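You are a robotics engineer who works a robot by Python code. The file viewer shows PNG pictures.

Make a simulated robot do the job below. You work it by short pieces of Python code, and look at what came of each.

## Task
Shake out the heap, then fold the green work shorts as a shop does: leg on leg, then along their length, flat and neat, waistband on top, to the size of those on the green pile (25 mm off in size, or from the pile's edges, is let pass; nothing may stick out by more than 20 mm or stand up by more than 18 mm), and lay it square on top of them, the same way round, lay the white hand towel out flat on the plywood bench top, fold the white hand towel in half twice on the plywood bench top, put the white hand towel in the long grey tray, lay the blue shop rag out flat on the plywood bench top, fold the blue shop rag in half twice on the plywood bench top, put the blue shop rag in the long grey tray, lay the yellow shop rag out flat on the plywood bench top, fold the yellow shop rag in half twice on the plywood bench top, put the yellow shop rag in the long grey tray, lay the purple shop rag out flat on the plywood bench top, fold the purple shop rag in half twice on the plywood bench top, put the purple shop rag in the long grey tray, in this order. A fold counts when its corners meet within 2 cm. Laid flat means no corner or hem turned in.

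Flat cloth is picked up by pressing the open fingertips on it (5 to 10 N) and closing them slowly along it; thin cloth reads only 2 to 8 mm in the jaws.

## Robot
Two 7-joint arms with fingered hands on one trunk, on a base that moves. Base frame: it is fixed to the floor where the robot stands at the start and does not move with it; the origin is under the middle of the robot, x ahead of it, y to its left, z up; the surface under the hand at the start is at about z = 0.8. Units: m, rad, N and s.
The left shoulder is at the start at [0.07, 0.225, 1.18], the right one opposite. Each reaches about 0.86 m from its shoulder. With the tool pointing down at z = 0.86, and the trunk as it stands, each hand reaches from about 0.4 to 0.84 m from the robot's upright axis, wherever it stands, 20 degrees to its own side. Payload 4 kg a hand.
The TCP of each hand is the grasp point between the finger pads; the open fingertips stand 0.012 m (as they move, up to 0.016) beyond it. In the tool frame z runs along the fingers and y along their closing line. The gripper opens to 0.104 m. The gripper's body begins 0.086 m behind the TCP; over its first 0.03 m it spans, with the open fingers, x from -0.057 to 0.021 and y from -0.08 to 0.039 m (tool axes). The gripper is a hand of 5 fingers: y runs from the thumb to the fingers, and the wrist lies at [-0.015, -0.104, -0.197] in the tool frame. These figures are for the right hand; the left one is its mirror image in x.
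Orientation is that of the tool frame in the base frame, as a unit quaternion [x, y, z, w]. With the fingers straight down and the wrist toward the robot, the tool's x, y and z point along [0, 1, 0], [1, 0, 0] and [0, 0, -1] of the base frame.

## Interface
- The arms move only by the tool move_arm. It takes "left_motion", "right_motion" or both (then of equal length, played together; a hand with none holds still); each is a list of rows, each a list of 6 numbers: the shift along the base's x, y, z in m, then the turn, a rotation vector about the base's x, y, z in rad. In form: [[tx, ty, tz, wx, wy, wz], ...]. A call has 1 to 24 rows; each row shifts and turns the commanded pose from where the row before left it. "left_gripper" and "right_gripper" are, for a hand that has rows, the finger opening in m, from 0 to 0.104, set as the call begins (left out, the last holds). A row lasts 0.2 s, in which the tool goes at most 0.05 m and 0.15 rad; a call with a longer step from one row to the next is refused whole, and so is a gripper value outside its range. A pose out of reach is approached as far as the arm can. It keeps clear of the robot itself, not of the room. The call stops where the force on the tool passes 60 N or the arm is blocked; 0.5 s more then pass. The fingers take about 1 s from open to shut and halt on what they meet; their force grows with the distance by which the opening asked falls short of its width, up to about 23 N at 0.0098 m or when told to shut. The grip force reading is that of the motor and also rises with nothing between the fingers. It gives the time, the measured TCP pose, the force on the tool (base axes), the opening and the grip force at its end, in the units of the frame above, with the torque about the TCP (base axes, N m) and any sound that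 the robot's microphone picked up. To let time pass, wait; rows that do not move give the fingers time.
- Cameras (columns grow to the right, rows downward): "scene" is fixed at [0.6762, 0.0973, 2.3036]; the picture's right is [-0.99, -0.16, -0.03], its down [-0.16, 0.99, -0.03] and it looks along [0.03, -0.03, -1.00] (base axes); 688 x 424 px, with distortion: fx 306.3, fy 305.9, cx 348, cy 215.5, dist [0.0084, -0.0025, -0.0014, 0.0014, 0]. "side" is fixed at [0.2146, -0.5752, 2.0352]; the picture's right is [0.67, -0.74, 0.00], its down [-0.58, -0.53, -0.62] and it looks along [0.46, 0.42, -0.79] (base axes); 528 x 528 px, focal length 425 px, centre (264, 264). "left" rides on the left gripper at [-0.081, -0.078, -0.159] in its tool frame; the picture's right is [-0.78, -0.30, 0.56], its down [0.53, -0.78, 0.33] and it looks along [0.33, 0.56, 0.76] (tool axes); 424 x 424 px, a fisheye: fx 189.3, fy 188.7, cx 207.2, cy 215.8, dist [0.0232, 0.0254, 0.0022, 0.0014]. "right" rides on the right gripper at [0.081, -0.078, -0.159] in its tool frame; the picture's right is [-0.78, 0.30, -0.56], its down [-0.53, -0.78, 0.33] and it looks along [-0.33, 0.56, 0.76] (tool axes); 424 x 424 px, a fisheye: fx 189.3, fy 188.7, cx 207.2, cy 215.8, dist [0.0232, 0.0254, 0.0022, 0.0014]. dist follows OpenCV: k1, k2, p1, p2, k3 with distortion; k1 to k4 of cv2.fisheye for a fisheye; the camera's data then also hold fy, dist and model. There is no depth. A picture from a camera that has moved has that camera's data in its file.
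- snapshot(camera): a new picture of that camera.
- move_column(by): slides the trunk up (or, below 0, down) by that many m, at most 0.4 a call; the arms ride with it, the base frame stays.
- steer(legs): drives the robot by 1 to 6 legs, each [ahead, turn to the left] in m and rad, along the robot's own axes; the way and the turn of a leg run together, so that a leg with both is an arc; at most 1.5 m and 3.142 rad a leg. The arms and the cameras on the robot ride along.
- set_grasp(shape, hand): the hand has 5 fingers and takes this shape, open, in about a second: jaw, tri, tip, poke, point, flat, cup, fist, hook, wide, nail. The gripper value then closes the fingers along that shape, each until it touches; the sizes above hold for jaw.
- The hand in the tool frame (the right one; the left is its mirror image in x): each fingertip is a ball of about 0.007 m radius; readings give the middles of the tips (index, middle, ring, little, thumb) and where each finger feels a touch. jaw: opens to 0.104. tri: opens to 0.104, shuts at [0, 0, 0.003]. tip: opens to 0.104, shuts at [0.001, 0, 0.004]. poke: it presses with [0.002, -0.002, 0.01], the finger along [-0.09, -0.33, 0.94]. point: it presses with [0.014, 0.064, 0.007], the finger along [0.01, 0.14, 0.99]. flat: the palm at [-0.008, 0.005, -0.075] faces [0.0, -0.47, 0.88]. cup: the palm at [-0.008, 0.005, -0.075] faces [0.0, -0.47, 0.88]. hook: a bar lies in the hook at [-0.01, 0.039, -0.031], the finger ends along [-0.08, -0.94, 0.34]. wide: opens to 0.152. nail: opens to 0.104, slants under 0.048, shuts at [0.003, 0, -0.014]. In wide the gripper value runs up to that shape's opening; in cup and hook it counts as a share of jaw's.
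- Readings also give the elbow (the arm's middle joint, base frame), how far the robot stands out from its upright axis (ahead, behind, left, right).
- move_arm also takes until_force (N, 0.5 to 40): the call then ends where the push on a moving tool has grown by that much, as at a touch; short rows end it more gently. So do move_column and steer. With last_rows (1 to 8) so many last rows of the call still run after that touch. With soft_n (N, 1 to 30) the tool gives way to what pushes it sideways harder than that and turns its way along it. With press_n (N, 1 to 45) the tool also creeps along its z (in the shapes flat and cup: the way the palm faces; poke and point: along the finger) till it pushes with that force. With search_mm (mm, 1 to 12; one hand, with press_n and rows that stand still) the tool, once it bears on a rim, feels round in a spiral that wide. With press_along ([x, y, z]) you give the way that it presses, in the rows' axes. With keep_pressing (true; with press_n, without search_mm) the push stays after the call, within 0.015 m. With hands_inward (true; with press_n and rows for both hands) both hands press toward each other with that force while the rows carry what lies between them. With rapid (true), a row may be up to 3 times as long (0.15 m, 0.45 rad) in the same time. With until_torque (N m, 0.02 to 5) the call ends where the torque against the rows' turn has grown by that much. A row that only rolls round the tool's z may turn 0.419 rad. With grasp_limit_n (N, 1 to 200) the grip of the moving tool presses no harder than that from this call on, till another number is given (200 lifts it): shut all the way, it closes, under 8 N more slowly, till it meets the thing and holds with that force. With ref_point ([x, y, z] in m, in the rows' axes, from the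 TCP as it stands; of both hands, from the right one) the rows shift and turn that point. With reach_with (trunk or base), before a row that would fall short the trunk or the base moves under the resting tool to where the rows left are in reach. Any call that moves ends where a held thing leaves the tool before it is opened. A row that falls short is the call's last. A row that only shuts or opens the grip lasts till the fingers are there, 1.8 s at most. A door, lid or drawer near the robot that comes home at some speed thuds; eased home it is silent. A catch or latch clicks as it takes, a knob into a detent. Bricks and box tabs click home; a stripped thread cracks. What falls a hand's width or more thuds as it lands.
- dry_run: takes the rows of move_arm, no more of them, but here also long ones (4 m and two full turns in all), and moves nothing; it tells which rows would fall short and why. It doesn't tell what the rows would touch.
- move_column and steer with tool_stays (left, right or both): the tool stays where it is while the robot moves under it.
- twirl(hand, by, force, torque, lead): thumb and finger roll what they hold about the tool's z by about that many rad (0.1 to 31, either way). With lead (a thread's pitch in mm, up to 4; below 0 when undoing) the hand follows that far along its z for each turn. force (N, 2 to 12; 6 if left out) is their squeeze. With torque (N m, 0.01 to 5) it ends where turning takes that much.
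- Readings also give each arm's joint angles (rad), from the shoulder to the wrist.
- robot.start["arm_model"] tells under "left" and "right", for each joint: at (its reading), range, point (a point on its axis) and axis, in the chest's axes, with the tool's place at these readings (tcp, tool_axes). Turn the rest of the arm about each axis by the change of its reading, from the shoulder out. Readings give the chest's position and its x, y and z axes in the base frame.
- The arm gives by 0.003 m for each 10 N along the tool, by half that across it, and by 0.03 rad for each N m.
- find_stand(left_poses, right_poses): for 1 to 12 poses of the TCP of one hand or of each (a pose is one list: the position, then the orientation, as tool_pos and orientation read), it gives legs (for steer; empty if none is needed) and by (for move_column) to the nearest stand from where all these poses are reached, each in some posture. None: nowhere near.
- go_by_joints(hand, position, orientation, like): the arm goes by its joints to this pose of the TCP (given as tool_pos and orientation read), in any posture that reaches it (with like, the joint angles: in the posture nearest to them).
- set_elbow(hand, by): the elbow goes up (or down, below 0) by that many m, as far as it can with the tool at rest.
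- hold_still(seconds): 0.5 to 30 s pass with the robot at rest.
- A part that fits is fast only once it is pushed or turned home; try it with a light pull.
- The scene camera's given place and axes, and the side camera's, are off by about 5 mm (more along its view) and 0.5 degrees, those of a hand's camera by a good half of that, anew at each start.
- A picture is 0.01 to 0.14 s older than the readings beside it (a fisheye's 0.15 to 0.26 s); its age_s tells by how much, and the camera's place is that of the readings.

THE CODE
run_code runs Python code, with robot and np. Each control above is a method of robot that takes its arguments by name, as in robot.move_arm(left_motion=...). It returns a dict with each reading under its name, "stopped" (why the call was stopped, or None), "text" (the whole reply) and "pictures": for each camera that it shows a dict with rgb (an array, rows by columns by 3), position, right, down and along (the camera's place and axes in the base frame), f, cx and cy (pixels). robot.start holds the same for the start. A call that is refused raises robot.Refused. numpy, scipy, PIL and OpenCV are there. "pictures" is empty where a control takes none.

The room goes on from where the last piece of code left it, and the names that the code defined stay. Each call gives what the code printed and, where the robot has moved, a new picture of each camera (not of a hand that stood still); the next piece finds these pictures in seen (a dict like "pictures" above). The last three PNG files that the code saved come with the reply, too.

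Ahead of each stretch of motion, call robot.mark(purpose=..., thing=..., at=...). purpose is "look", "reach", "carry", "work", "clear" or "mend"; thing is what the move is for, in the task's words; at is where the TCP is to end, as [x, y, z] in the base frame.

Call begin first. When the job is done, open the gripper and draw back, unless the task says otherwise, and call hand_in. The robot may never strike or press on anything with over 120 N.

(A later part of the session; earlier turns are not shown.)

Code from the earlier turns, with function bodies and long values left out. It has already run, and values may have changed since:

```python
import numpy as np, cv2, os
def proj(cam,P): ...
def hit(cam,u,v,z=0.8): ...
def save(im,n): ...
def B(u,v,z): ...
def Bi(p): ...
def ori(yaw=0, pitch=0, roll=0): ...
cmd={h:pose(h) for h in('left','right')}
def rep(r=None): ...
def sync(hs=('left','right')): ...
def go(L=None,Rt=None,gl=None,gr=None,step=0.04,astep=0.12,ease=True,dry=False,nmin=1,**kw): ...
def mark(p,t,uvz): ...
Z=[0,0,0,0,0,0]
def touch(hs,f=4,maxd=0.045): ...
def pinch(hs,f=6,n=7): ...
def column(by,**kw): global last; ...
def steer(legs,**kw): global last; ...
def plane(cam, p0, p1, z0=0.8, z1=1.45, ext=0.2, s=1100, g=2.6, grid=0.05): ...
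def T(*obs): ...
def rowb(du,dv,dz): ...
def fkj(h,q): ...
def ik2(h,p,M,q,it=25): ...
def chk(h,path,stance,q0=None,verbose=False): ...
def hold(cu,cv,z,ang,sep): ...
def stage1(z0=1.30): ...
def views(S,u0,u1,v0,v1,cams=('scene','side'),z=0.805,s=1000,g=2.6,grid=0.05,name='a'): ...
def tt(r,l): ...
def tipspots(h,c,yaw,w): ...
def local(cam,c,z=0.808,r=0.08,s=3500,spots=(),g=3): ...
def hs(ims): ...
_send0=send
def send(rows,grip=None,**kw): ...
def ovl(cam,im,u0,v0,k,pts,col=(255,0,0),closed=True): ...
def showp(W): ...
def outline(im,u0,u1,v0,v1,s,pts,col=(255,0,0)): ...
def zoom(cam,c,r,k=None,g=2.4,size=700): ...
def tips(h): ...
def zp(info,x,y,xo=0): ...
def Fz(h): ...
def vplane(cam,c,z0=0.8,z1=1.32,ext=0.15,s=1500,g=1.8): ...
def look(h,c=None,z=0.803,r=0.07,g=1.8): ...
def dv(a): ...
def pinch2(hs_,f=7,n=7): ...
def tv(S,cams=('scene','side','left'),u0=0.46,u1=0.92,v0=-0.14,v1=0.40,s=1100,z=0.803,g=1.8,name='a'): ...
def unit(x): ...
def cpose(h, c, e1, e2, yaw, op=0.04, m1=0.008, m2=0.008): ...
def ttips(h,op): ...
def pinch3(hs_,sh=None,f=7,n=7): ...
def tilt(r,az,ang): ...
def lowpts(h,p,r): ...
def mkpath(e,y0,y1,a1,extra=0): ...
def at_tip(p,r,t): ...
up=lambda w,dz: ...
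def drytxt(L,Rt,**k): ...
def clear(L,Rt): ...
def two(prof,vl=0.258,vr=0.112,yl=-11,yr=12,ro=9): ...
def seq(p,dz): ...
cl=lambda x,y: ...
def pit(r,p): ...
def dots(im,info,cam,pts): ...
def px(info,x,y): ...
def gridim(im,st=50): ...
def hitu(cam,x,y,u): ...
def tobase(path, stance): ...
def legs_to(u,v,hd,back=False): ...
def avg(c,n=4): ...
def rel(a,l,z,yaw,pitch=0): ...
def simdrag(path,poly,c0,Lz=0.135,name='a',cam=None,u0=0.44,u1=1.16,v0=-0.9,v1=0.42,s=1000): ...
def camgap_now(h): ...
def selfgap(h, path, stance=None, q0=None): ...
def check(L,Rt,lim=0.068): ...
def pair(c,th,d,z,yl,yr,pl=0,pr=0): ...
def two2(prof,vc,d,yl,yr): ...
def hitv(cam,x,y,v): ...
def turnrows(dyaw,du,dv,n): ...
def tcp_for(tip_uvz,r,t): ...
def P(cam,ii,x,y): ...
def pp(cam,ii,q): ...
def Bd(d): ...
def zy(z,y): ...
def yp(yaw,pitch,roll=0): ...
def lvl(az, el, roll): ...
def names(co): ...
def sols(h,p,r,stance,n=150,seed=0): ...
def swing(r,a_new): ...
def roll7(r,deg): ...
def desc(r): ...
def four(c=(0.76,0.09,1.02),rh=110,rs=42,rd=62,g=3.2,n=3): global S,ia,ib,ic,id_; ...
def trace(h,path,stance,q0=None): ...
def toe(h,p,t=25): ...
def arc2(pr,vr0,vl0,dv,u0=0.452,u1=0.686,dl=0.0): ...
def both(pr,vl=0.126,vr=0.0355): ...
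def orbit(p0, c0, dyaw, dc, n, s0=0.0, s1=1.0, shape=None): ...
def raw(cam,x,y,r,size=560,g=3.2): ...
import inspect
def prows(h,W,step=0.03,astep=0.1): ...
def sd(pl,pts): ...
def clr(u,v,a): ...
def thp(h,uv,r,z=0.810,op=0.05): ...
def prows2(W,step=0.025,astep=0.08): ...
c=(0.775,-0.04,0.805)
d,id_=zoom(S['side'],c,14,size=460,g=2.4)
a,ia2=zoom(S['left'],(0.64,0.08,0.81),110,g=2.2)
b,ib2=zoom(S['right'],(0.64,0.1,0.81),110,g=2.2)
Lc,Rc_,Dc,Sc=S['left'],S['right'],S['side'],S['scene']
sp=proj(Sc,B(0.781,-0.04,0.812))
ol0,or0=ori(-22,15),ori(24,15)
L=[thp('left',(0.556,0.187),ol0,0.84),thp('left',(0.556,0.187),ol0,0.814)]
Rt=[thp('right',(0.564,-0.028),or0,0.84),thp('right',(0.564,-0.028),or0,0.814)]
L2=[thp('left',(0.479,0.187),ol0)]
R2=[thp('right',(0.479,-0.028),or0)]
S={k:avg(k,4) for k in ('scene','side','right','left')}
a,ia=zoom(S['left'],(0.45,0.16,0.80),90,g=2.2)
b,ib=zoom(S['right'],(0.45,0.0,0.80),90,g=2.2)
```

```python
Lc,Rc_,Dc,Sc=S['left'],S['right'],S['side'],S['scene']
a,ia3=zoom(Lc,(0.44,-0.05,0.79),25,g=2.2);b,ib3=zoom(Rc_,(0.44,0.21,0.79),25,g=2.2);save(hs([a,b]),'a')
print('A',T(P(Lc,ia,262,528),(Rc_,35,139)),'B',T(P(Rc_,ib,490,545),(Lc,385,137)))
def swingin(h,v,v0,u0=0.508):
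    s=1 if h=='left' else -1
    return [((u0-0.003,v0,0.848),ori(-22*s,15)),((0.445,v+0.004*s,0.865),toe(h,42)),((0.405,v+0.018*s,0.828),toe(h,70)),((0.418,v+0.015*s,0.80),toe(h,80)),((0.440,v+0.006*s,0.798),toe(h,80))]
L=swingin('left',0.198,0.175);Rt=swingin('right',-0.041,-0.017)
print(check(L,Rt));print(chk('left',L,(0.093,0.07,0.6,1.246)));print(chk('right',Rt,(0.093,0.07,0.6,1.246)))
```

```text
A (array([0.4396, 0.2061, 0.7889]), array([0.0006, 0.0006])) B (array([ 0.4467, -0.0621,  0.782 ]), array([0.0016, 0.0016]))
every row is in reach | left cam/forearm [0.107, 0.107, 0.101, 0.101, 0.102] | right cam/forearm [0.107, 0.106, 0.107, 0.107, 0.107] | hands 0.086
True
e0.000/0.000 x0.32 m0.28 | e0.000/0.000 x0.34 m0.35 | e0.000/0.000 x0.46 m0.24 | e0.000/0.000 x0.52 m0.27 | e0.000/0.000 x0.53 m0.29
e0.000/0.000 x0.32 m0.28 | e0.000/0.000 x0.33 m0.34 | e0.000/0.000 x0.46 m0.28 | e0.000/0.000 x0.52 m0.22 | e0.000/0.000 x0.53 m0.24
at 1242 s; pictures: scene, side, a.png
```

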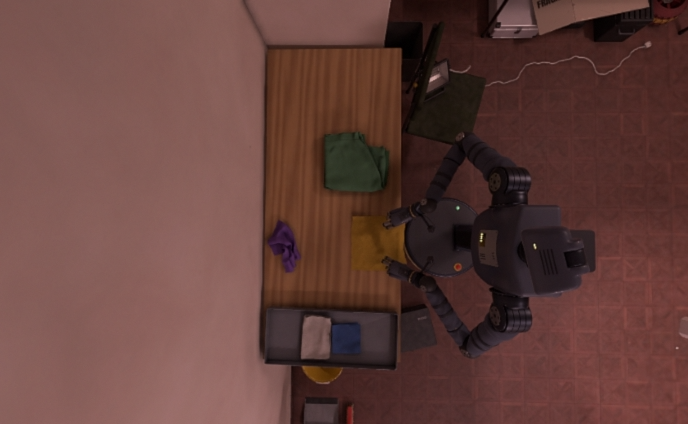

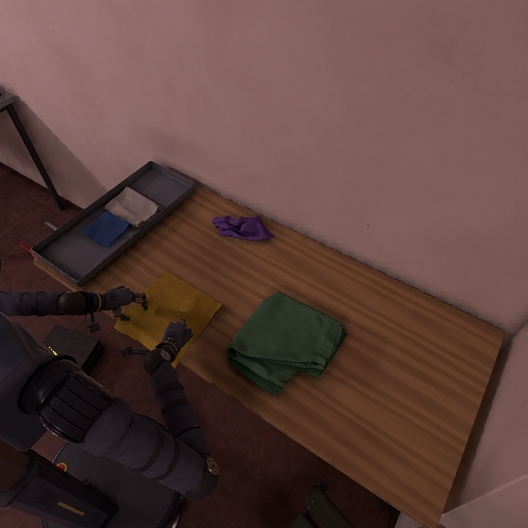

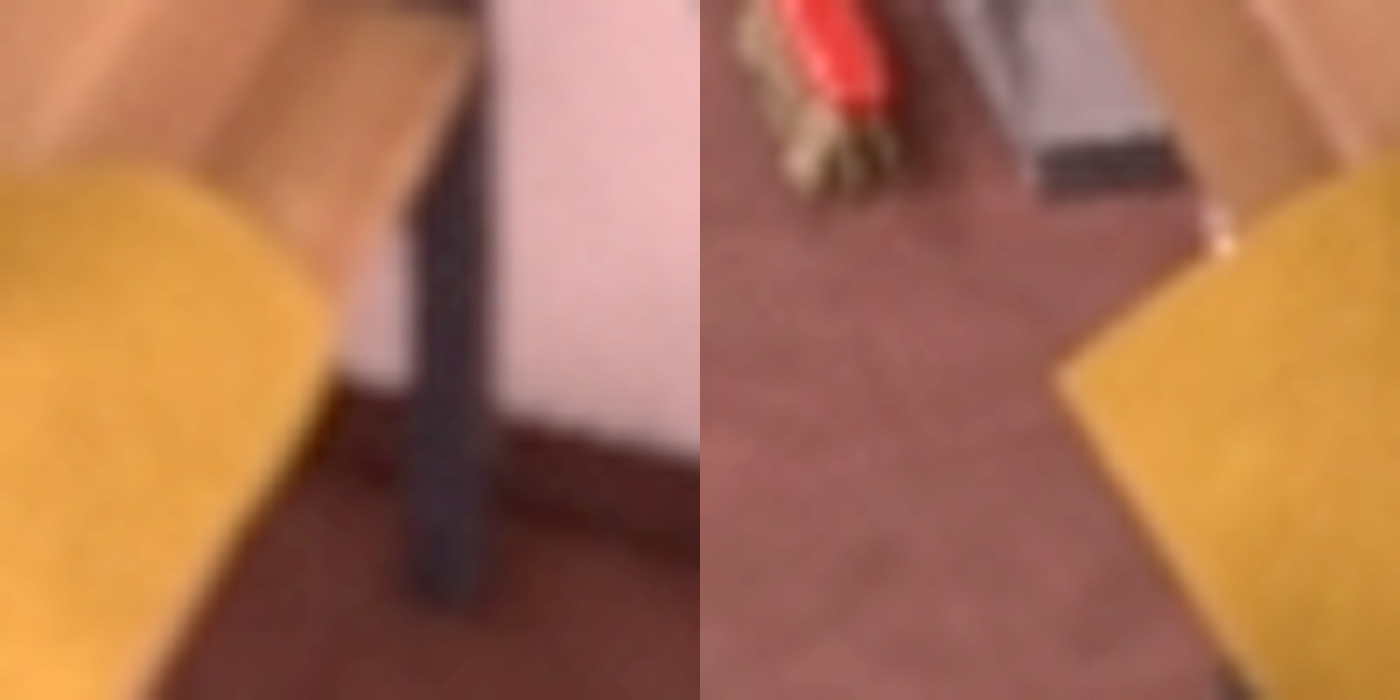

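```python
L=L[:4]+[((0.44,0.203,0.797),toe('left',80)),((0.454,0.197,0.799),toe('left',80))]
Rt=Rt[:4]+[((0.44,-0.048,0.797),toe('right',80)),((0.454,-0.042,0.799),toe('right',80))]
mark('reach','yellow shop rag',L[-1][0])
go(L,Rt,step=0.025,astep=0.13);rep();print(tips('left').round(4)[[0,1,4]],tips('right').round(4)[[0,1,4]])
S={k:avg(k,4) for k in ('scene','side','right','left')}
a,ia=zoom(S['left'],(0.45,0.197,0.79),55,g=1.8);b,ib=zoom(S['right'],(0.45,-0.042,0.79),55,g=1.8);save(hs([a,b]),'a')
a,ic=zoom(S['scene'],(0.55,0.08,0.80),38,g=2.2);b,id_=zoom(S['side'],(0.52,0.08,0.80),58,g=2.2);save(hs([a,b]),'b')
```

```text
!! off right [ 0.0005  0.     -0.0068] 0.002
t: 1245.2
left_tool_pos: [0.418, 0.2616, 0.7954]
left_orientation: [0.594, 0.477, 0.366, 0.534]
left_contact_force: [-0.8, -0.6, 0.3]
left_ft_torque: [-0.03, 0.04, -0.01]
left_width: 0.0514
left_finger_force: 0.0
left_shape: tri
left_fingertips: [[-0.0083, 0.0321, 0.0037], [0.0091, 0.032, 0.0036], [0.025, -0.0073, -0.0563], [0.0365, -0.0079, -0.0621], [0.0002, -0.032, 0.003]]
left_joint angles: [-
t 1245.2 stopped None base [0.0815, 0.0833, 0.16] chest z 1.2463
  left uvz [0.4524 0.1962 0.7954] yaw -0 z [ 0.89 -0.42 -0.16] F [-0.8, -0.6, 0.3] w 0.0514 g 0.0 q [-0.43  0.03 -0.06  1.3  -0.31  1.23  0.36] el [0.04 0.31 0.94]
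  right uvz [ 0.4545 -0.042   0.7922] yaw -0 z [ 0.89  0.42 -0.16] F [-0.4, -0.5, 0.4] w 0.0513 g 0.1 q [-0.09  0.54 -1.08  1.29 -2.38 -1.39  2.81] el [ 0.15 -0.31  0.95]
[[0.4579 0.1871 0.827 ]
 [0.4651 0.2029 0.8256]
 [0.4495 0.1951 0.7634]] [[ 0.4597 -0.032   0.8235]
 [ 0.467  -0.048   0.8224]
 [ 0.4513 -0.0411  0.758 ]]
at 1245 s; pictures: scene, right, left, side, a.png, b.png
```

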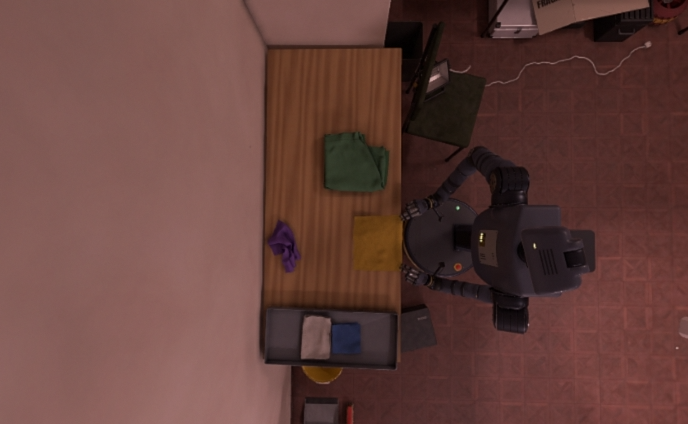

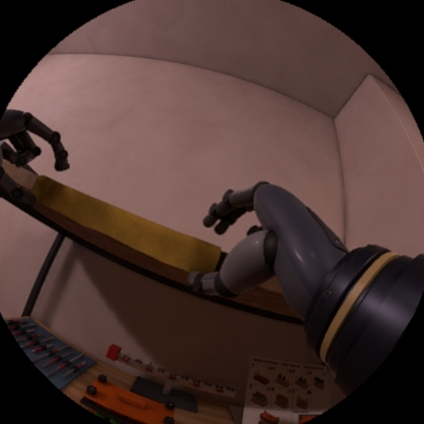

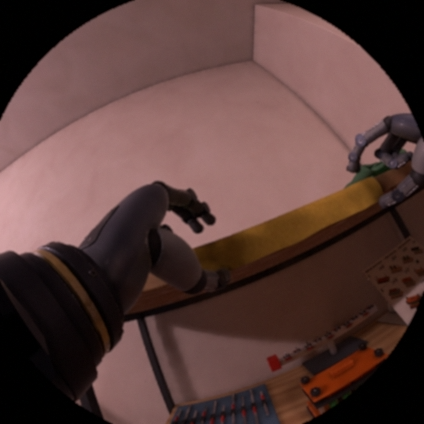

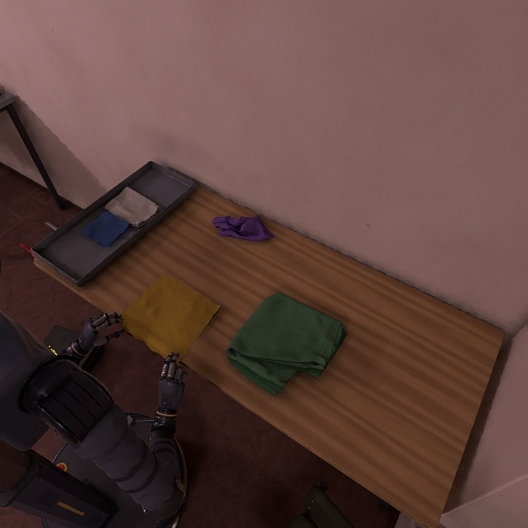

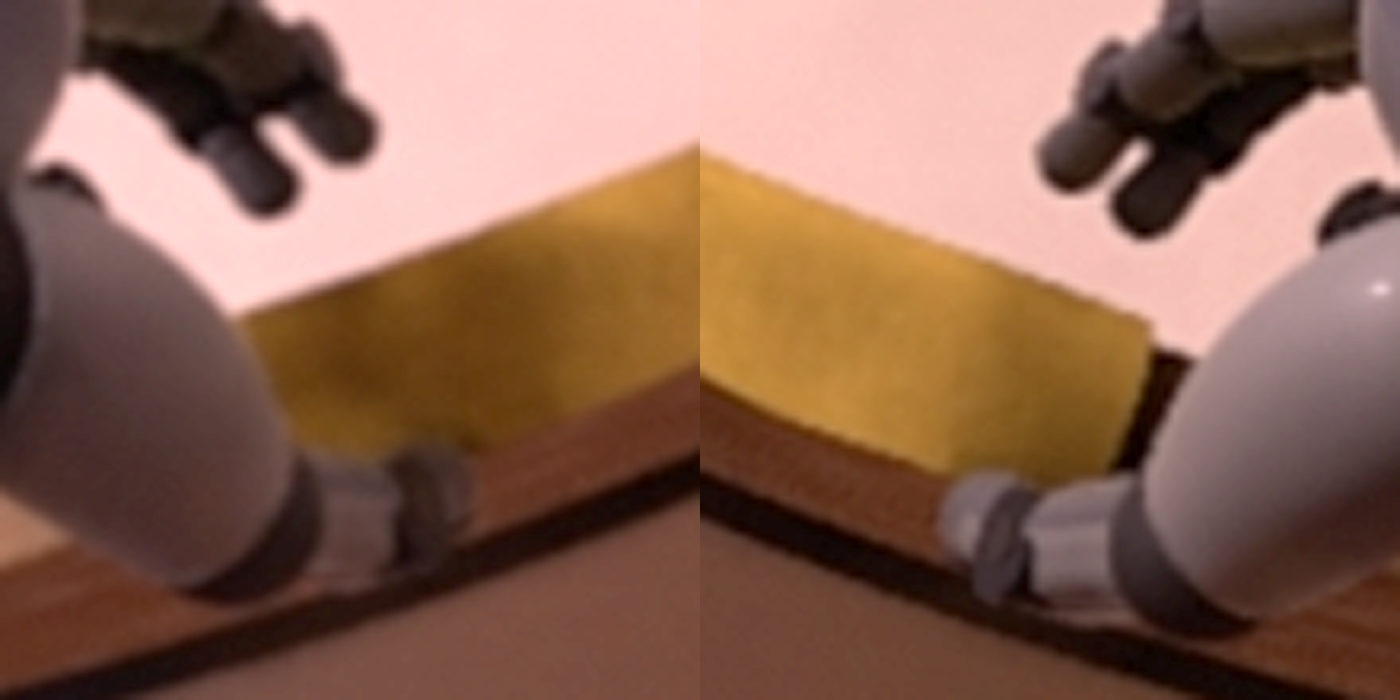

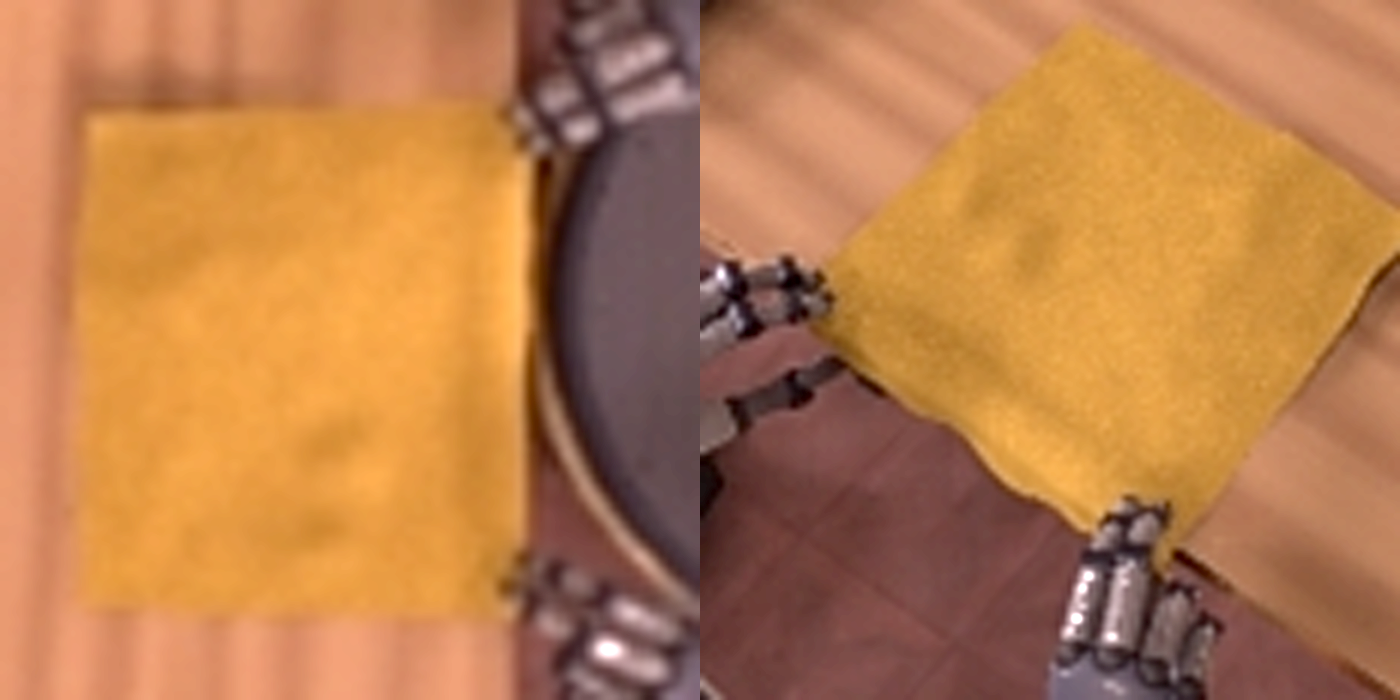

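```python
S={k:avg(k,8) for k in ('scene','side','right','left')}
Lc,Rc_,Dc,Sc=S['left'],S['right'],S['side'],S['scene']
a,ia3=zoom(Lc,(0.455,-0.045,0.78),28,g=2.6);b,ib3=zoom(Rc_,(0.455,0.2,0.78),28,g=2.6);save(hs([a,b]),'a')
a,ic3=zoom(Dc,(0.455,0.2,0.78),14,g=2.6);b,id3=zoom(Dc,(0.455,-0.045,0.78),14,g=2.6);save(hs([a,b]),'b')
a,ia=zoom(Lc,(0.455,0.2,0.775),28,g=2.6);b,ib=zoom(Rc_,(0.455,-0.045,0.775),28,g=2.6);save(hs([a,b]),'c')
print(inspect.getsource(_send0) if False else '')
print(Bi(cmd['left'][0]),Bi(cmd['right'][0]))
```

```text
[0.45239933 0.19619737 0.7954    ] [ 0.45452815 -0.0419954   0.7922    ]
at 1245 s; pictures: a.png, b.png, c.png
```

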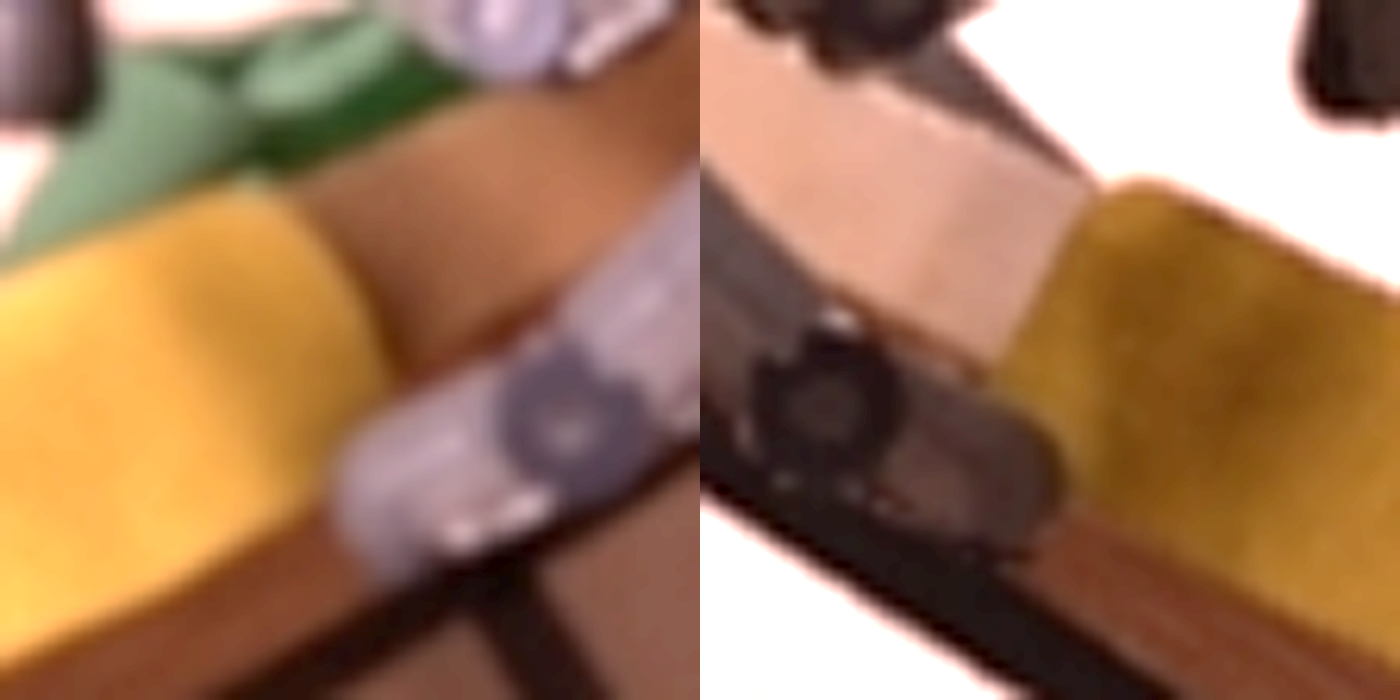

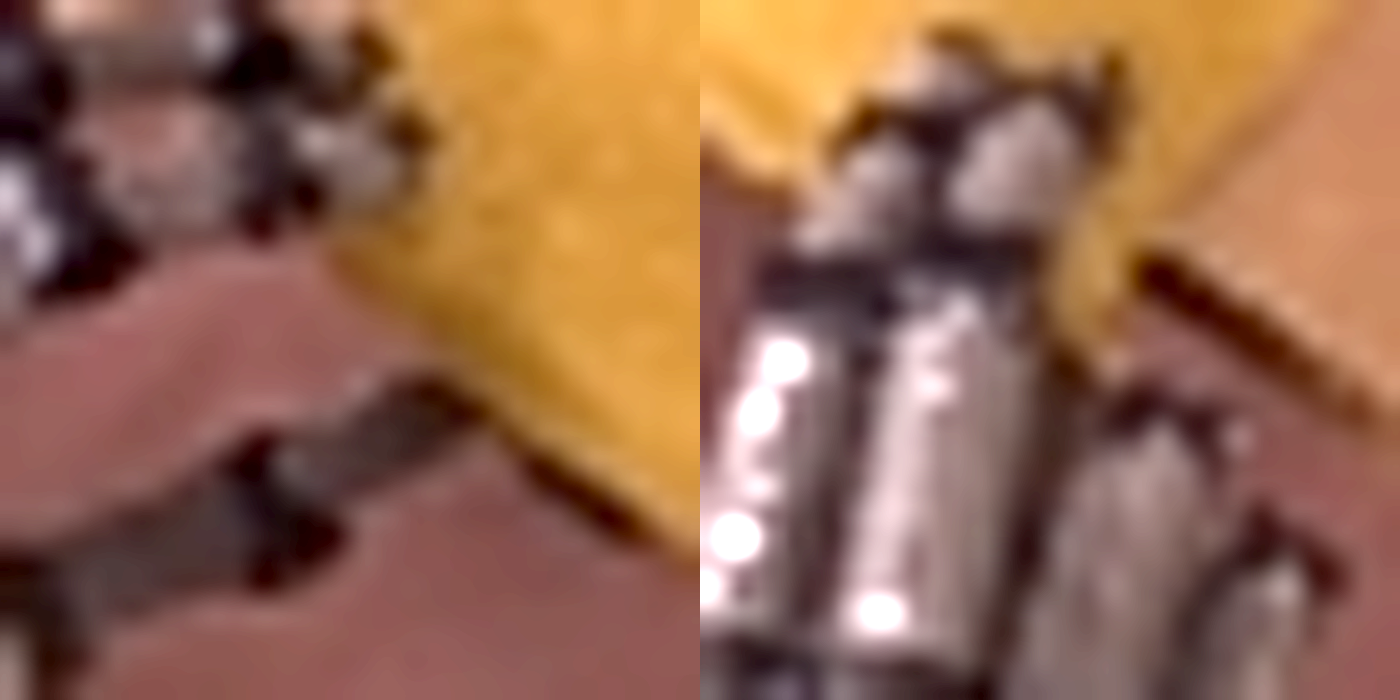

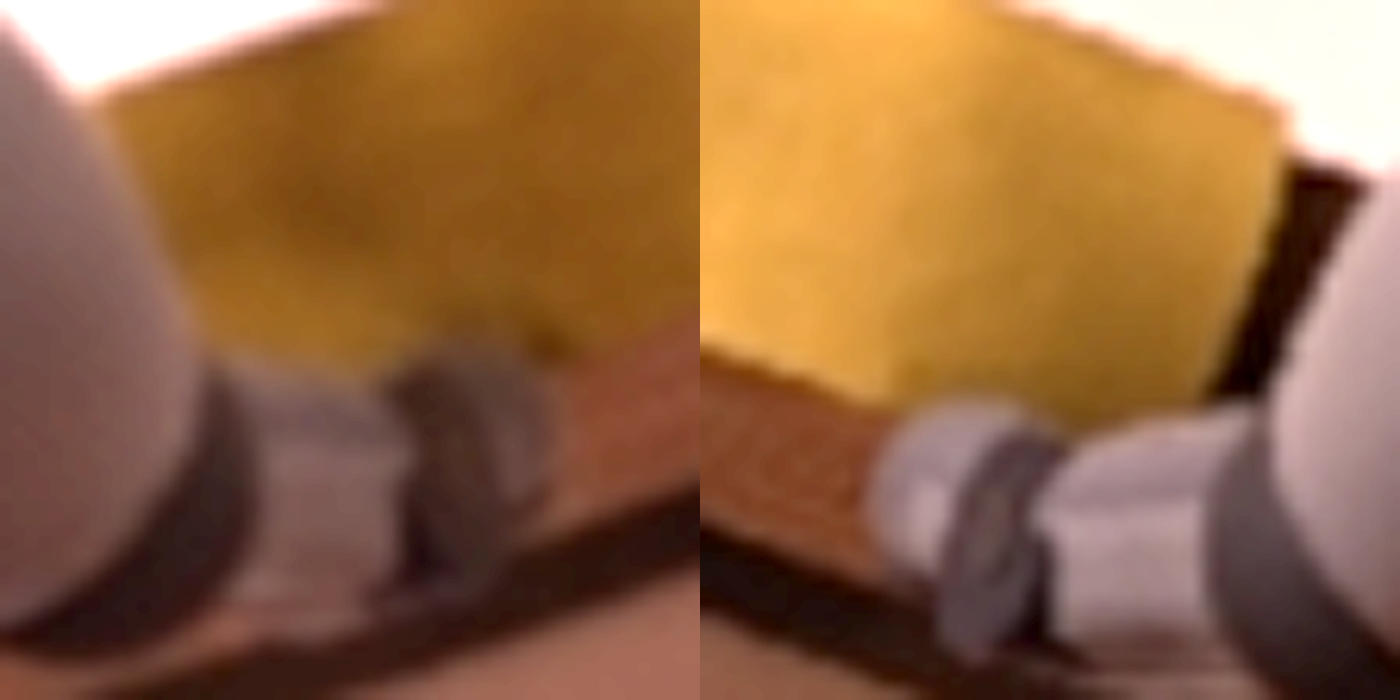

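```python
def fp(h,uvz,r,op): return (tuple(tcp_for(uvz,r,ttips(h,op)[:2].mean(0))),r)
vl,vr=0.196,-0.041
L=[fp('left',(0.466,vl,0.820),toe('left',75),0.05),fp('left',(0.476,vl,0.813),toe('left',68),0.05)]
Rt=[fp('right',(0.467,vr,0.819),toe('right',75),0.05),fp('right',(0.476,vr,0.813),toe('right',68),0.05)]
if check(L,Rt):
    mark('reach','yellow shop rag',L[-1][0])
    go(L,Rt,step=0.008,astep=0.07)
    send({'left':[Z]*4,'right':[Z]*4},press_n=2,press_along=[0,0,-1]);rep();print(tips('left').round(4)[[0,1,4]],tips('right').round(4)[[0,1,4]])
def edgeview(vl,vr,r=45):
    global S,ia,ib,ia3,ib3
    S={k:avg(k,5) for k in ('scene','side','right','left')}
    a,ia=zoom(S['left'],(0.452,vl,0.785),r,g=2.0);b,ib=zoom(S['right'],(0.452,vr,0.785),r,g=2.0);save(hs([a,b]),'a')
    a,ia3=zoom(S['left'],(0.455,vr,0.785),32,g=2.4);b,ib3=zoom(S['right'],(0.455,vl,0.785),32,g=2.4);save(hs([a,b]),'b')
edgeview(vl,vr)
```

```text
every row is in reach | left cam/forearm [0.106, 0.107] | right cam/forearm [0.107, 0.107] | hands 0.185
t 1247.4 stopped None base [0.0815, 0.0833, 0.16] chest z 1.2471
  left uvz [0.4607 0.1993 0.7817] yaw 0 z [ 0.84 -0.42 -0.34] F [-1.0, 1.0, 0.2] w 0.0514 g 0.1 q [-0.49  0.13 -0.16  1.44 -0.18  0.94  0.36] el [0.03 0.34 0.95]
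  right uvz [ 0.4597 -0.0433  0.7832] yaw 0 z [ 0.84  0.42 -0.34] F [-0.2, 0.8, -0.1] w 0.0513 g 0.0 q [-0.13  0.61 -1.06  1.46 -2.24 -1.16  2.78] el [ 0.14 -0.33  0.96]
[[0.4725 0.1903 0.8115]
 [0.4792 0.2061 0.8087]
 [0.4513 0.1981 0.751 ]] [[ 0.4713 -0.0332  0.8127]
 [ 0.4783 -0.0492  0.8101]
 [ 0.4493 -0.0425  0.7505]]
at 1247 s; pictures: scene, right, left, side, a.png, b.png
```

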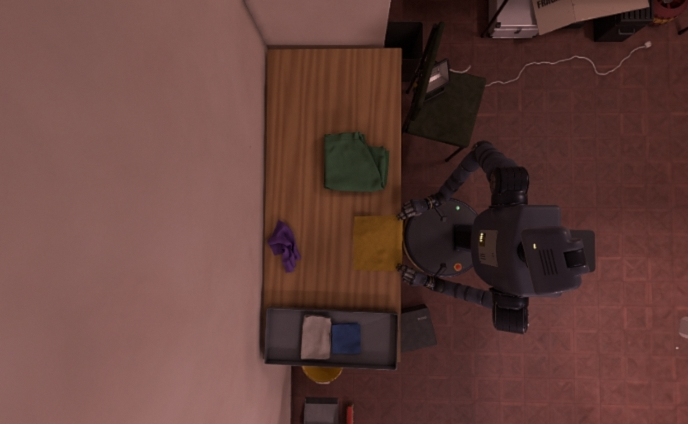

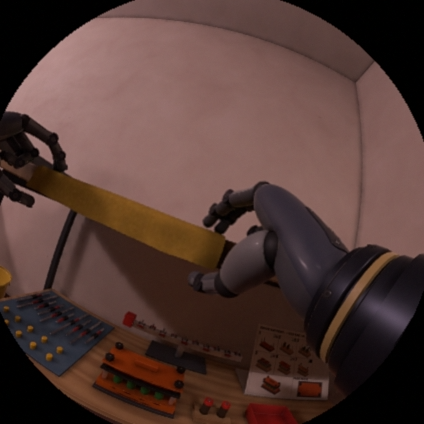

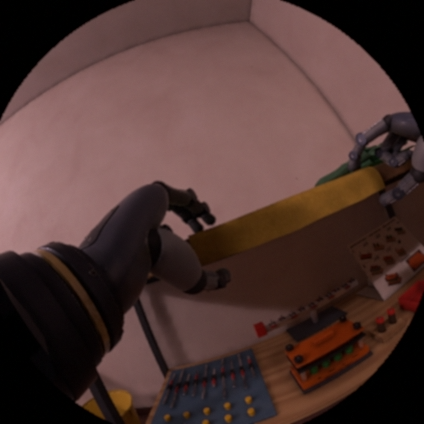

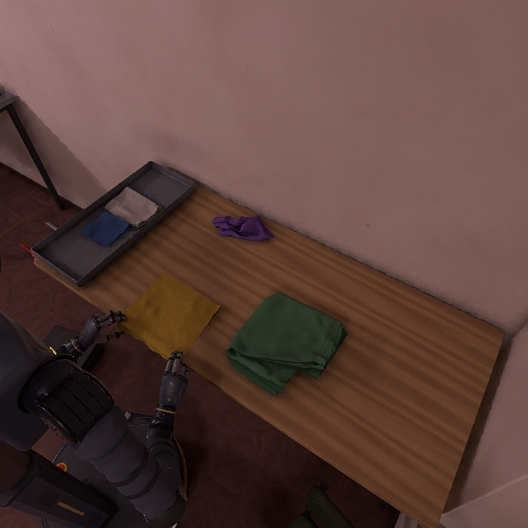

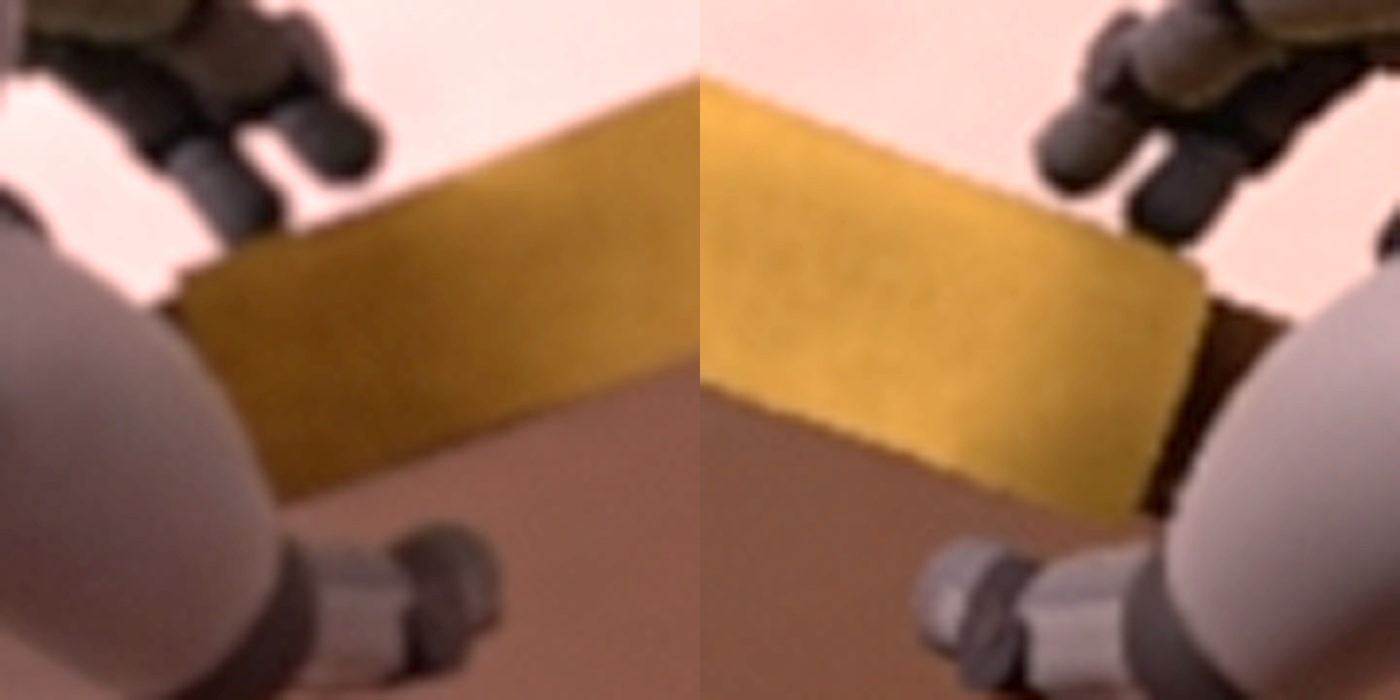

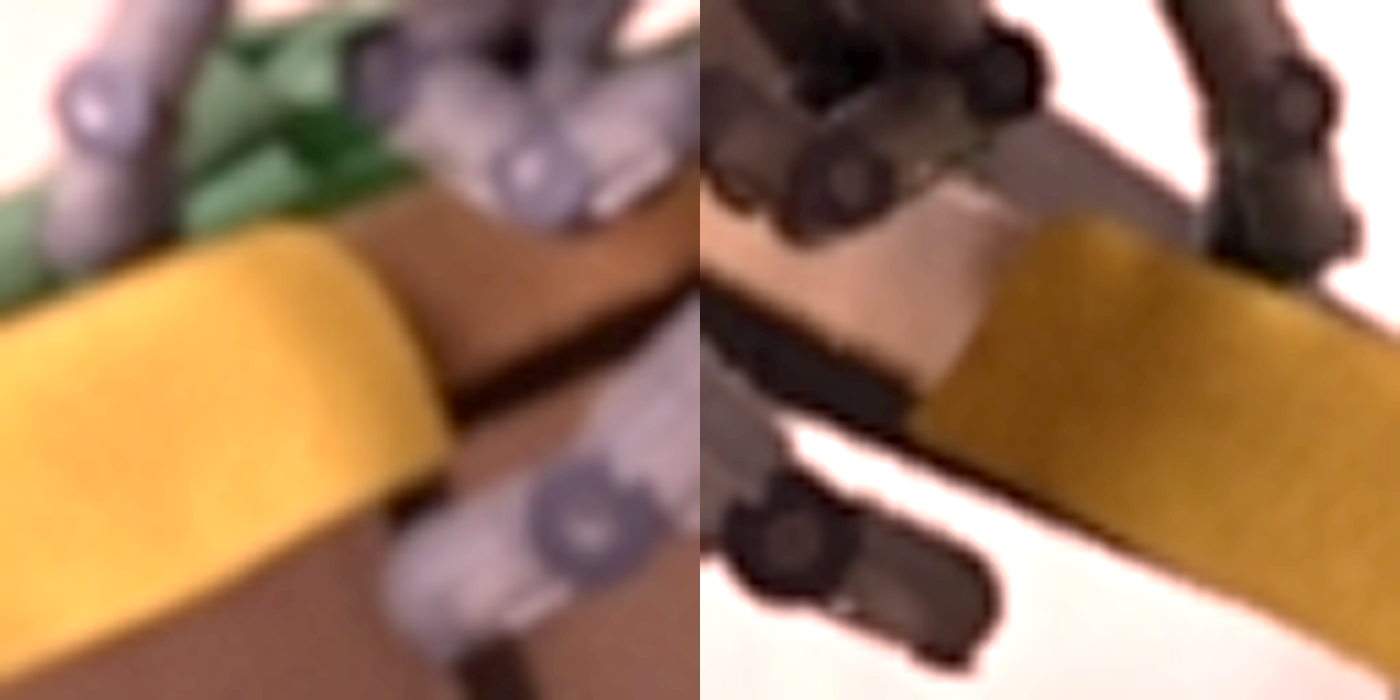

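```python
Lc,Rc_,Dc,Sc=S['left'],S['right'],S['side'],S['scene']
print('B',T(P(Rc_,ib,428,525),P(Lc,ia3,452,455)))
print('lip bottom',[hitu(Lc,*px(ia3,600,310),0.463).round(4)],[hitu(Rc_,*px(ib3,100,320),0.463).round(4)])
print('lip top',[hitu(Lc,*px(ia3,380,208),0.463).round(4)],hitu(Rc_,*px(ib,560,312),0.463).round(4))
print('A',hitv(Rc_,*px(ib3,215,415),0.209).round(4))
for u in (0.445,0.45,0.455,0.46):
    print(u,hitu(Lc,*px(ia,400,460),u).round(4),hitu(Rc_,*px(ib3,500,570),u).round(4),hitu(Rc_,*px(ib,250,462),u).round(4),hitu(Lc,*px(ia3,250,555),u).round(4))
```

```text
B (array([ 0.4604, -0.0583,  0.7678]), array([0.0007, 0.0007]))
lip bottom [array([ 0.463 , -0.1085,  0.777 ])] [array([0.463 , 0.2644, 0.7747])]
lip top [array([ 0.463 , -0.0717,  0.8022])] [ 0.463  -0.0658  0.8   ]
A [0.448  0.209  0.7709]
0.445 [0.445  0.195  0.7702] [0.445  0.1462 0.77  ] [ 0.445  -0.0337  0.7678] [0.445  0.0024 0.7694]
0.45 [0.45   0.1951 0.77  ] [0.45   0.1513 0.7698] [ 0.45   -0.0337  0.7675] [ 0.45   -0.0029  0.7692]
0.455 [0.455  0.1951 0.7699] [0.455  0.1564 0.7696] [ 0.455  -0.0336  0.7673] [ 0.455  -0.0082  0.769 ]
0.46 [0.46   0.1952 0.7697] [0.46   0.1615 0.7694] [ 0.46   -0.0335  0.767 ] [ 0.46   -0.0136  0.7689]
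at 1247 s; pictures: none, as the robot has not moved
```

```python
mark('mend','yellow shop rag',(0.474,0.199,0.781))
send({'left':[Z]*3,'right':[Z]*3},press_n=3,press_along=[0,0,-1]);print(Fz('left'),Fz('right'))
send({'left':[rowb(0.0033,0,0)]*4+[Z],'right':[rowb(0.0035,0,0)]*4+[Z]},press_n=3,press_along=[0,0,-1]);rep();print(tips('left').round(4)[[0,1,4]],tips('right').round(4)[[0,1,4]])
edgeview(vl,vr)
```

```text
2.7 1.4
t 1249.7 stopped None base [0.0814, 0.0832, 0.16] chest z 1.2461
  left uvz [0.4699 0.1985 0.7802] yaw 1 z [ 0.85 -0.42 -0.33] F [-7.0, -2.0, 4.0] w 0.0501 g 0.0 q [-0.46  0.13 -0.16  1.41 -0.18  0.94  0.36] el [0.03 0.33 0.94]
  right uvz [ 0.4724 -0.0415  0.7795] yaw 0 z [ 0.84  0.42 -0.34] F [-4.2, -0.6, 4.8] w 0.0502 g 0.1 q [-0.1   0.59 -1.06  1.42 -2.23 -1.16  2.8 ] el [ 0.15 -0.32  0.96]
[[0.4816 0.1895 0.8101]
 [0.4882 0.2057 0.8065]
 [0.4608 0.1973 0.7494]] [[ 0.4838 -0.0314  0.8091]
 [ 0.4919 -0.0478  0.8073]
 [ 0.4631 -0.0406  0.7476]]
at 1250 s; pictures: scene, right, left, side, a.png, b.png
```

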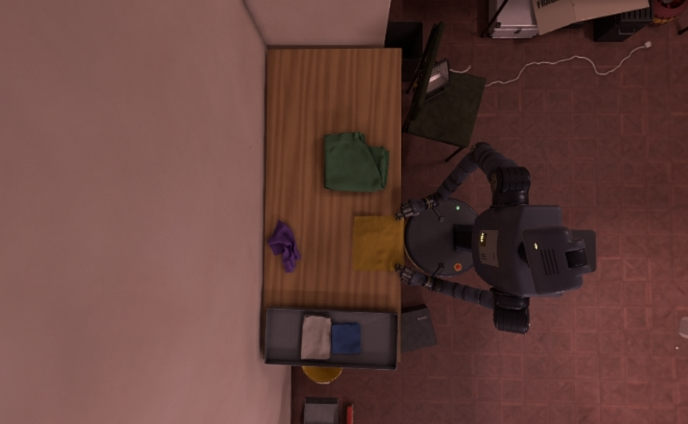

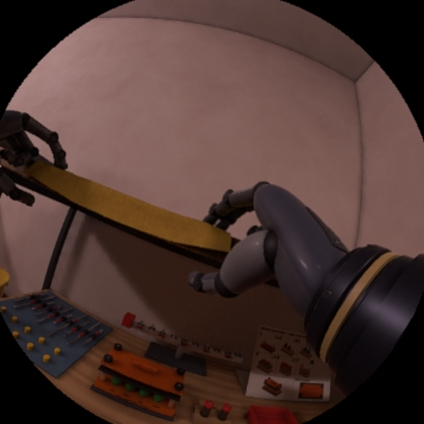

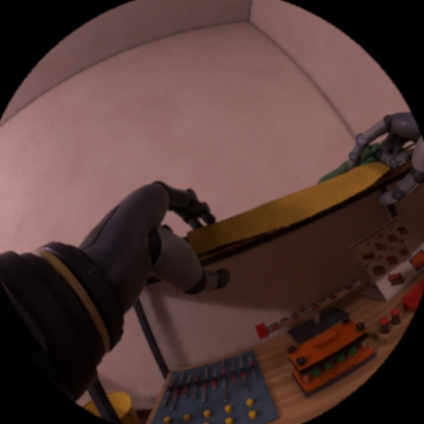

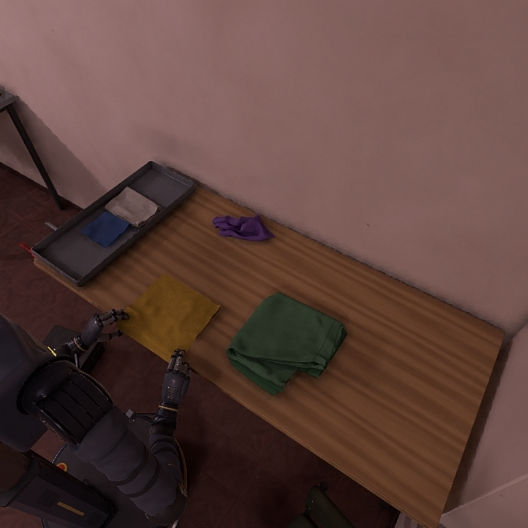

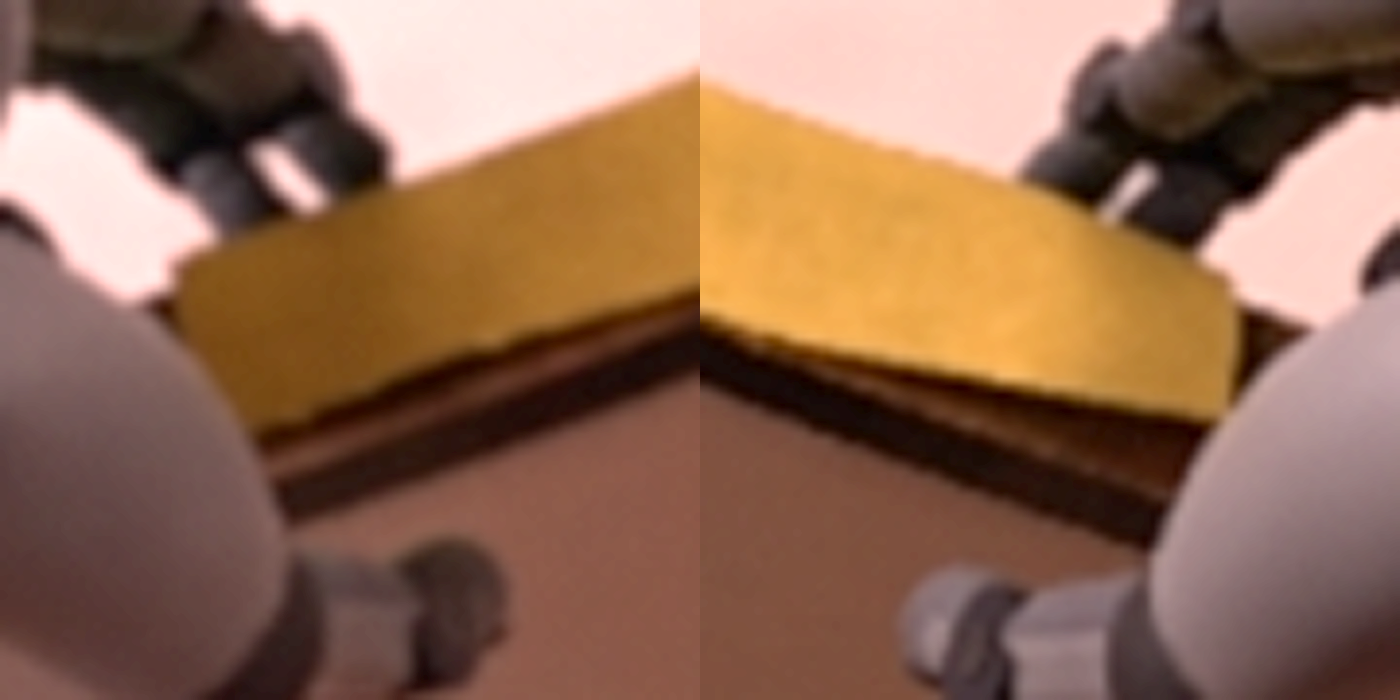

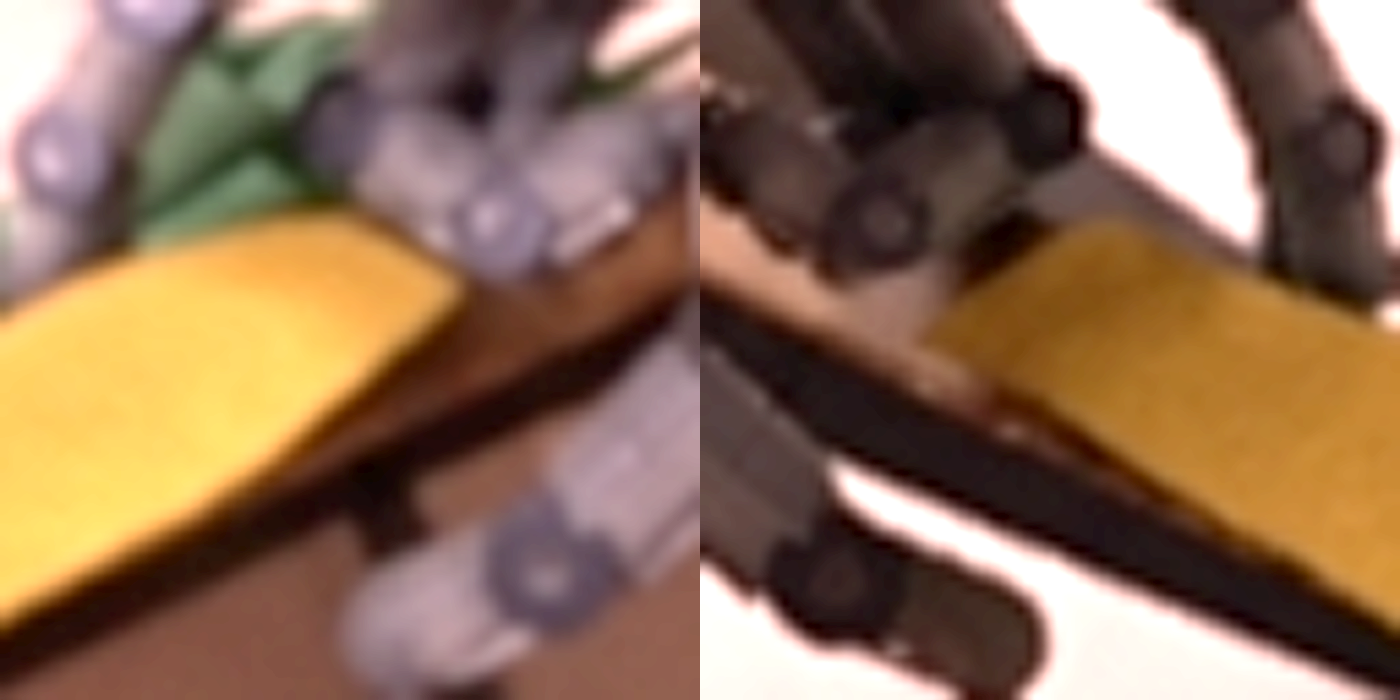

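```python
mark('reach','yellow shop rag',(0.455,0.196,0.80))
send({'left':[rowb(-0.002,0,0.0035)],'right':[rowb(-0.002,0,0.0035)]});sync()
print(tips('left').round(4)[[0,1,4]],tips('right').round(4)[[0,1,4]],Fz('left'),Fz('right'))
L=[fp('left',(0.473,vl,0.812),toe('left',72),0.05)];Rt=[fp('right',(0.473,vr,0.812),toe('right',72),0.05)]
go(L,Rt,step=0.007,astep=0.05)
print(tips('left').round(4)[[0,1,4]],tips('right').round(4)[[0,1,4]],Fz('left'),Fz('right'))
edgeview(vl,vr)
tv(S,('scene','side'),0.42,0.76,-0.11,0.26,s=1800,g=2.2,name='c')
```

```text
[[0.4821 0.1893 0.8118]
 [0.4883 0.2049 0.807 ]
 [0.4611 0.1971 0.7511]] [[ 0.4834 -0.0329  0.8115]
 [ 0.4902 -0.0486  0.8074]
 [ 0.4625 -0.0422  0.7501]] 2.8 2.6
[[0.4697 0.1894 0.8146]
 [0.4762 0.2039 0.8122]
 [0.4525 0.1973 0.7527]] [[ 0.4699 -0.0314  0.8112]
 [ 0.4777 -0.0472  0.8086]
 [ 0.4532 -0.0406  0.7485]] 0.1 0.4
at 1252 s; pictures: scene, right, left, side, a.png, b.png, c.png
```

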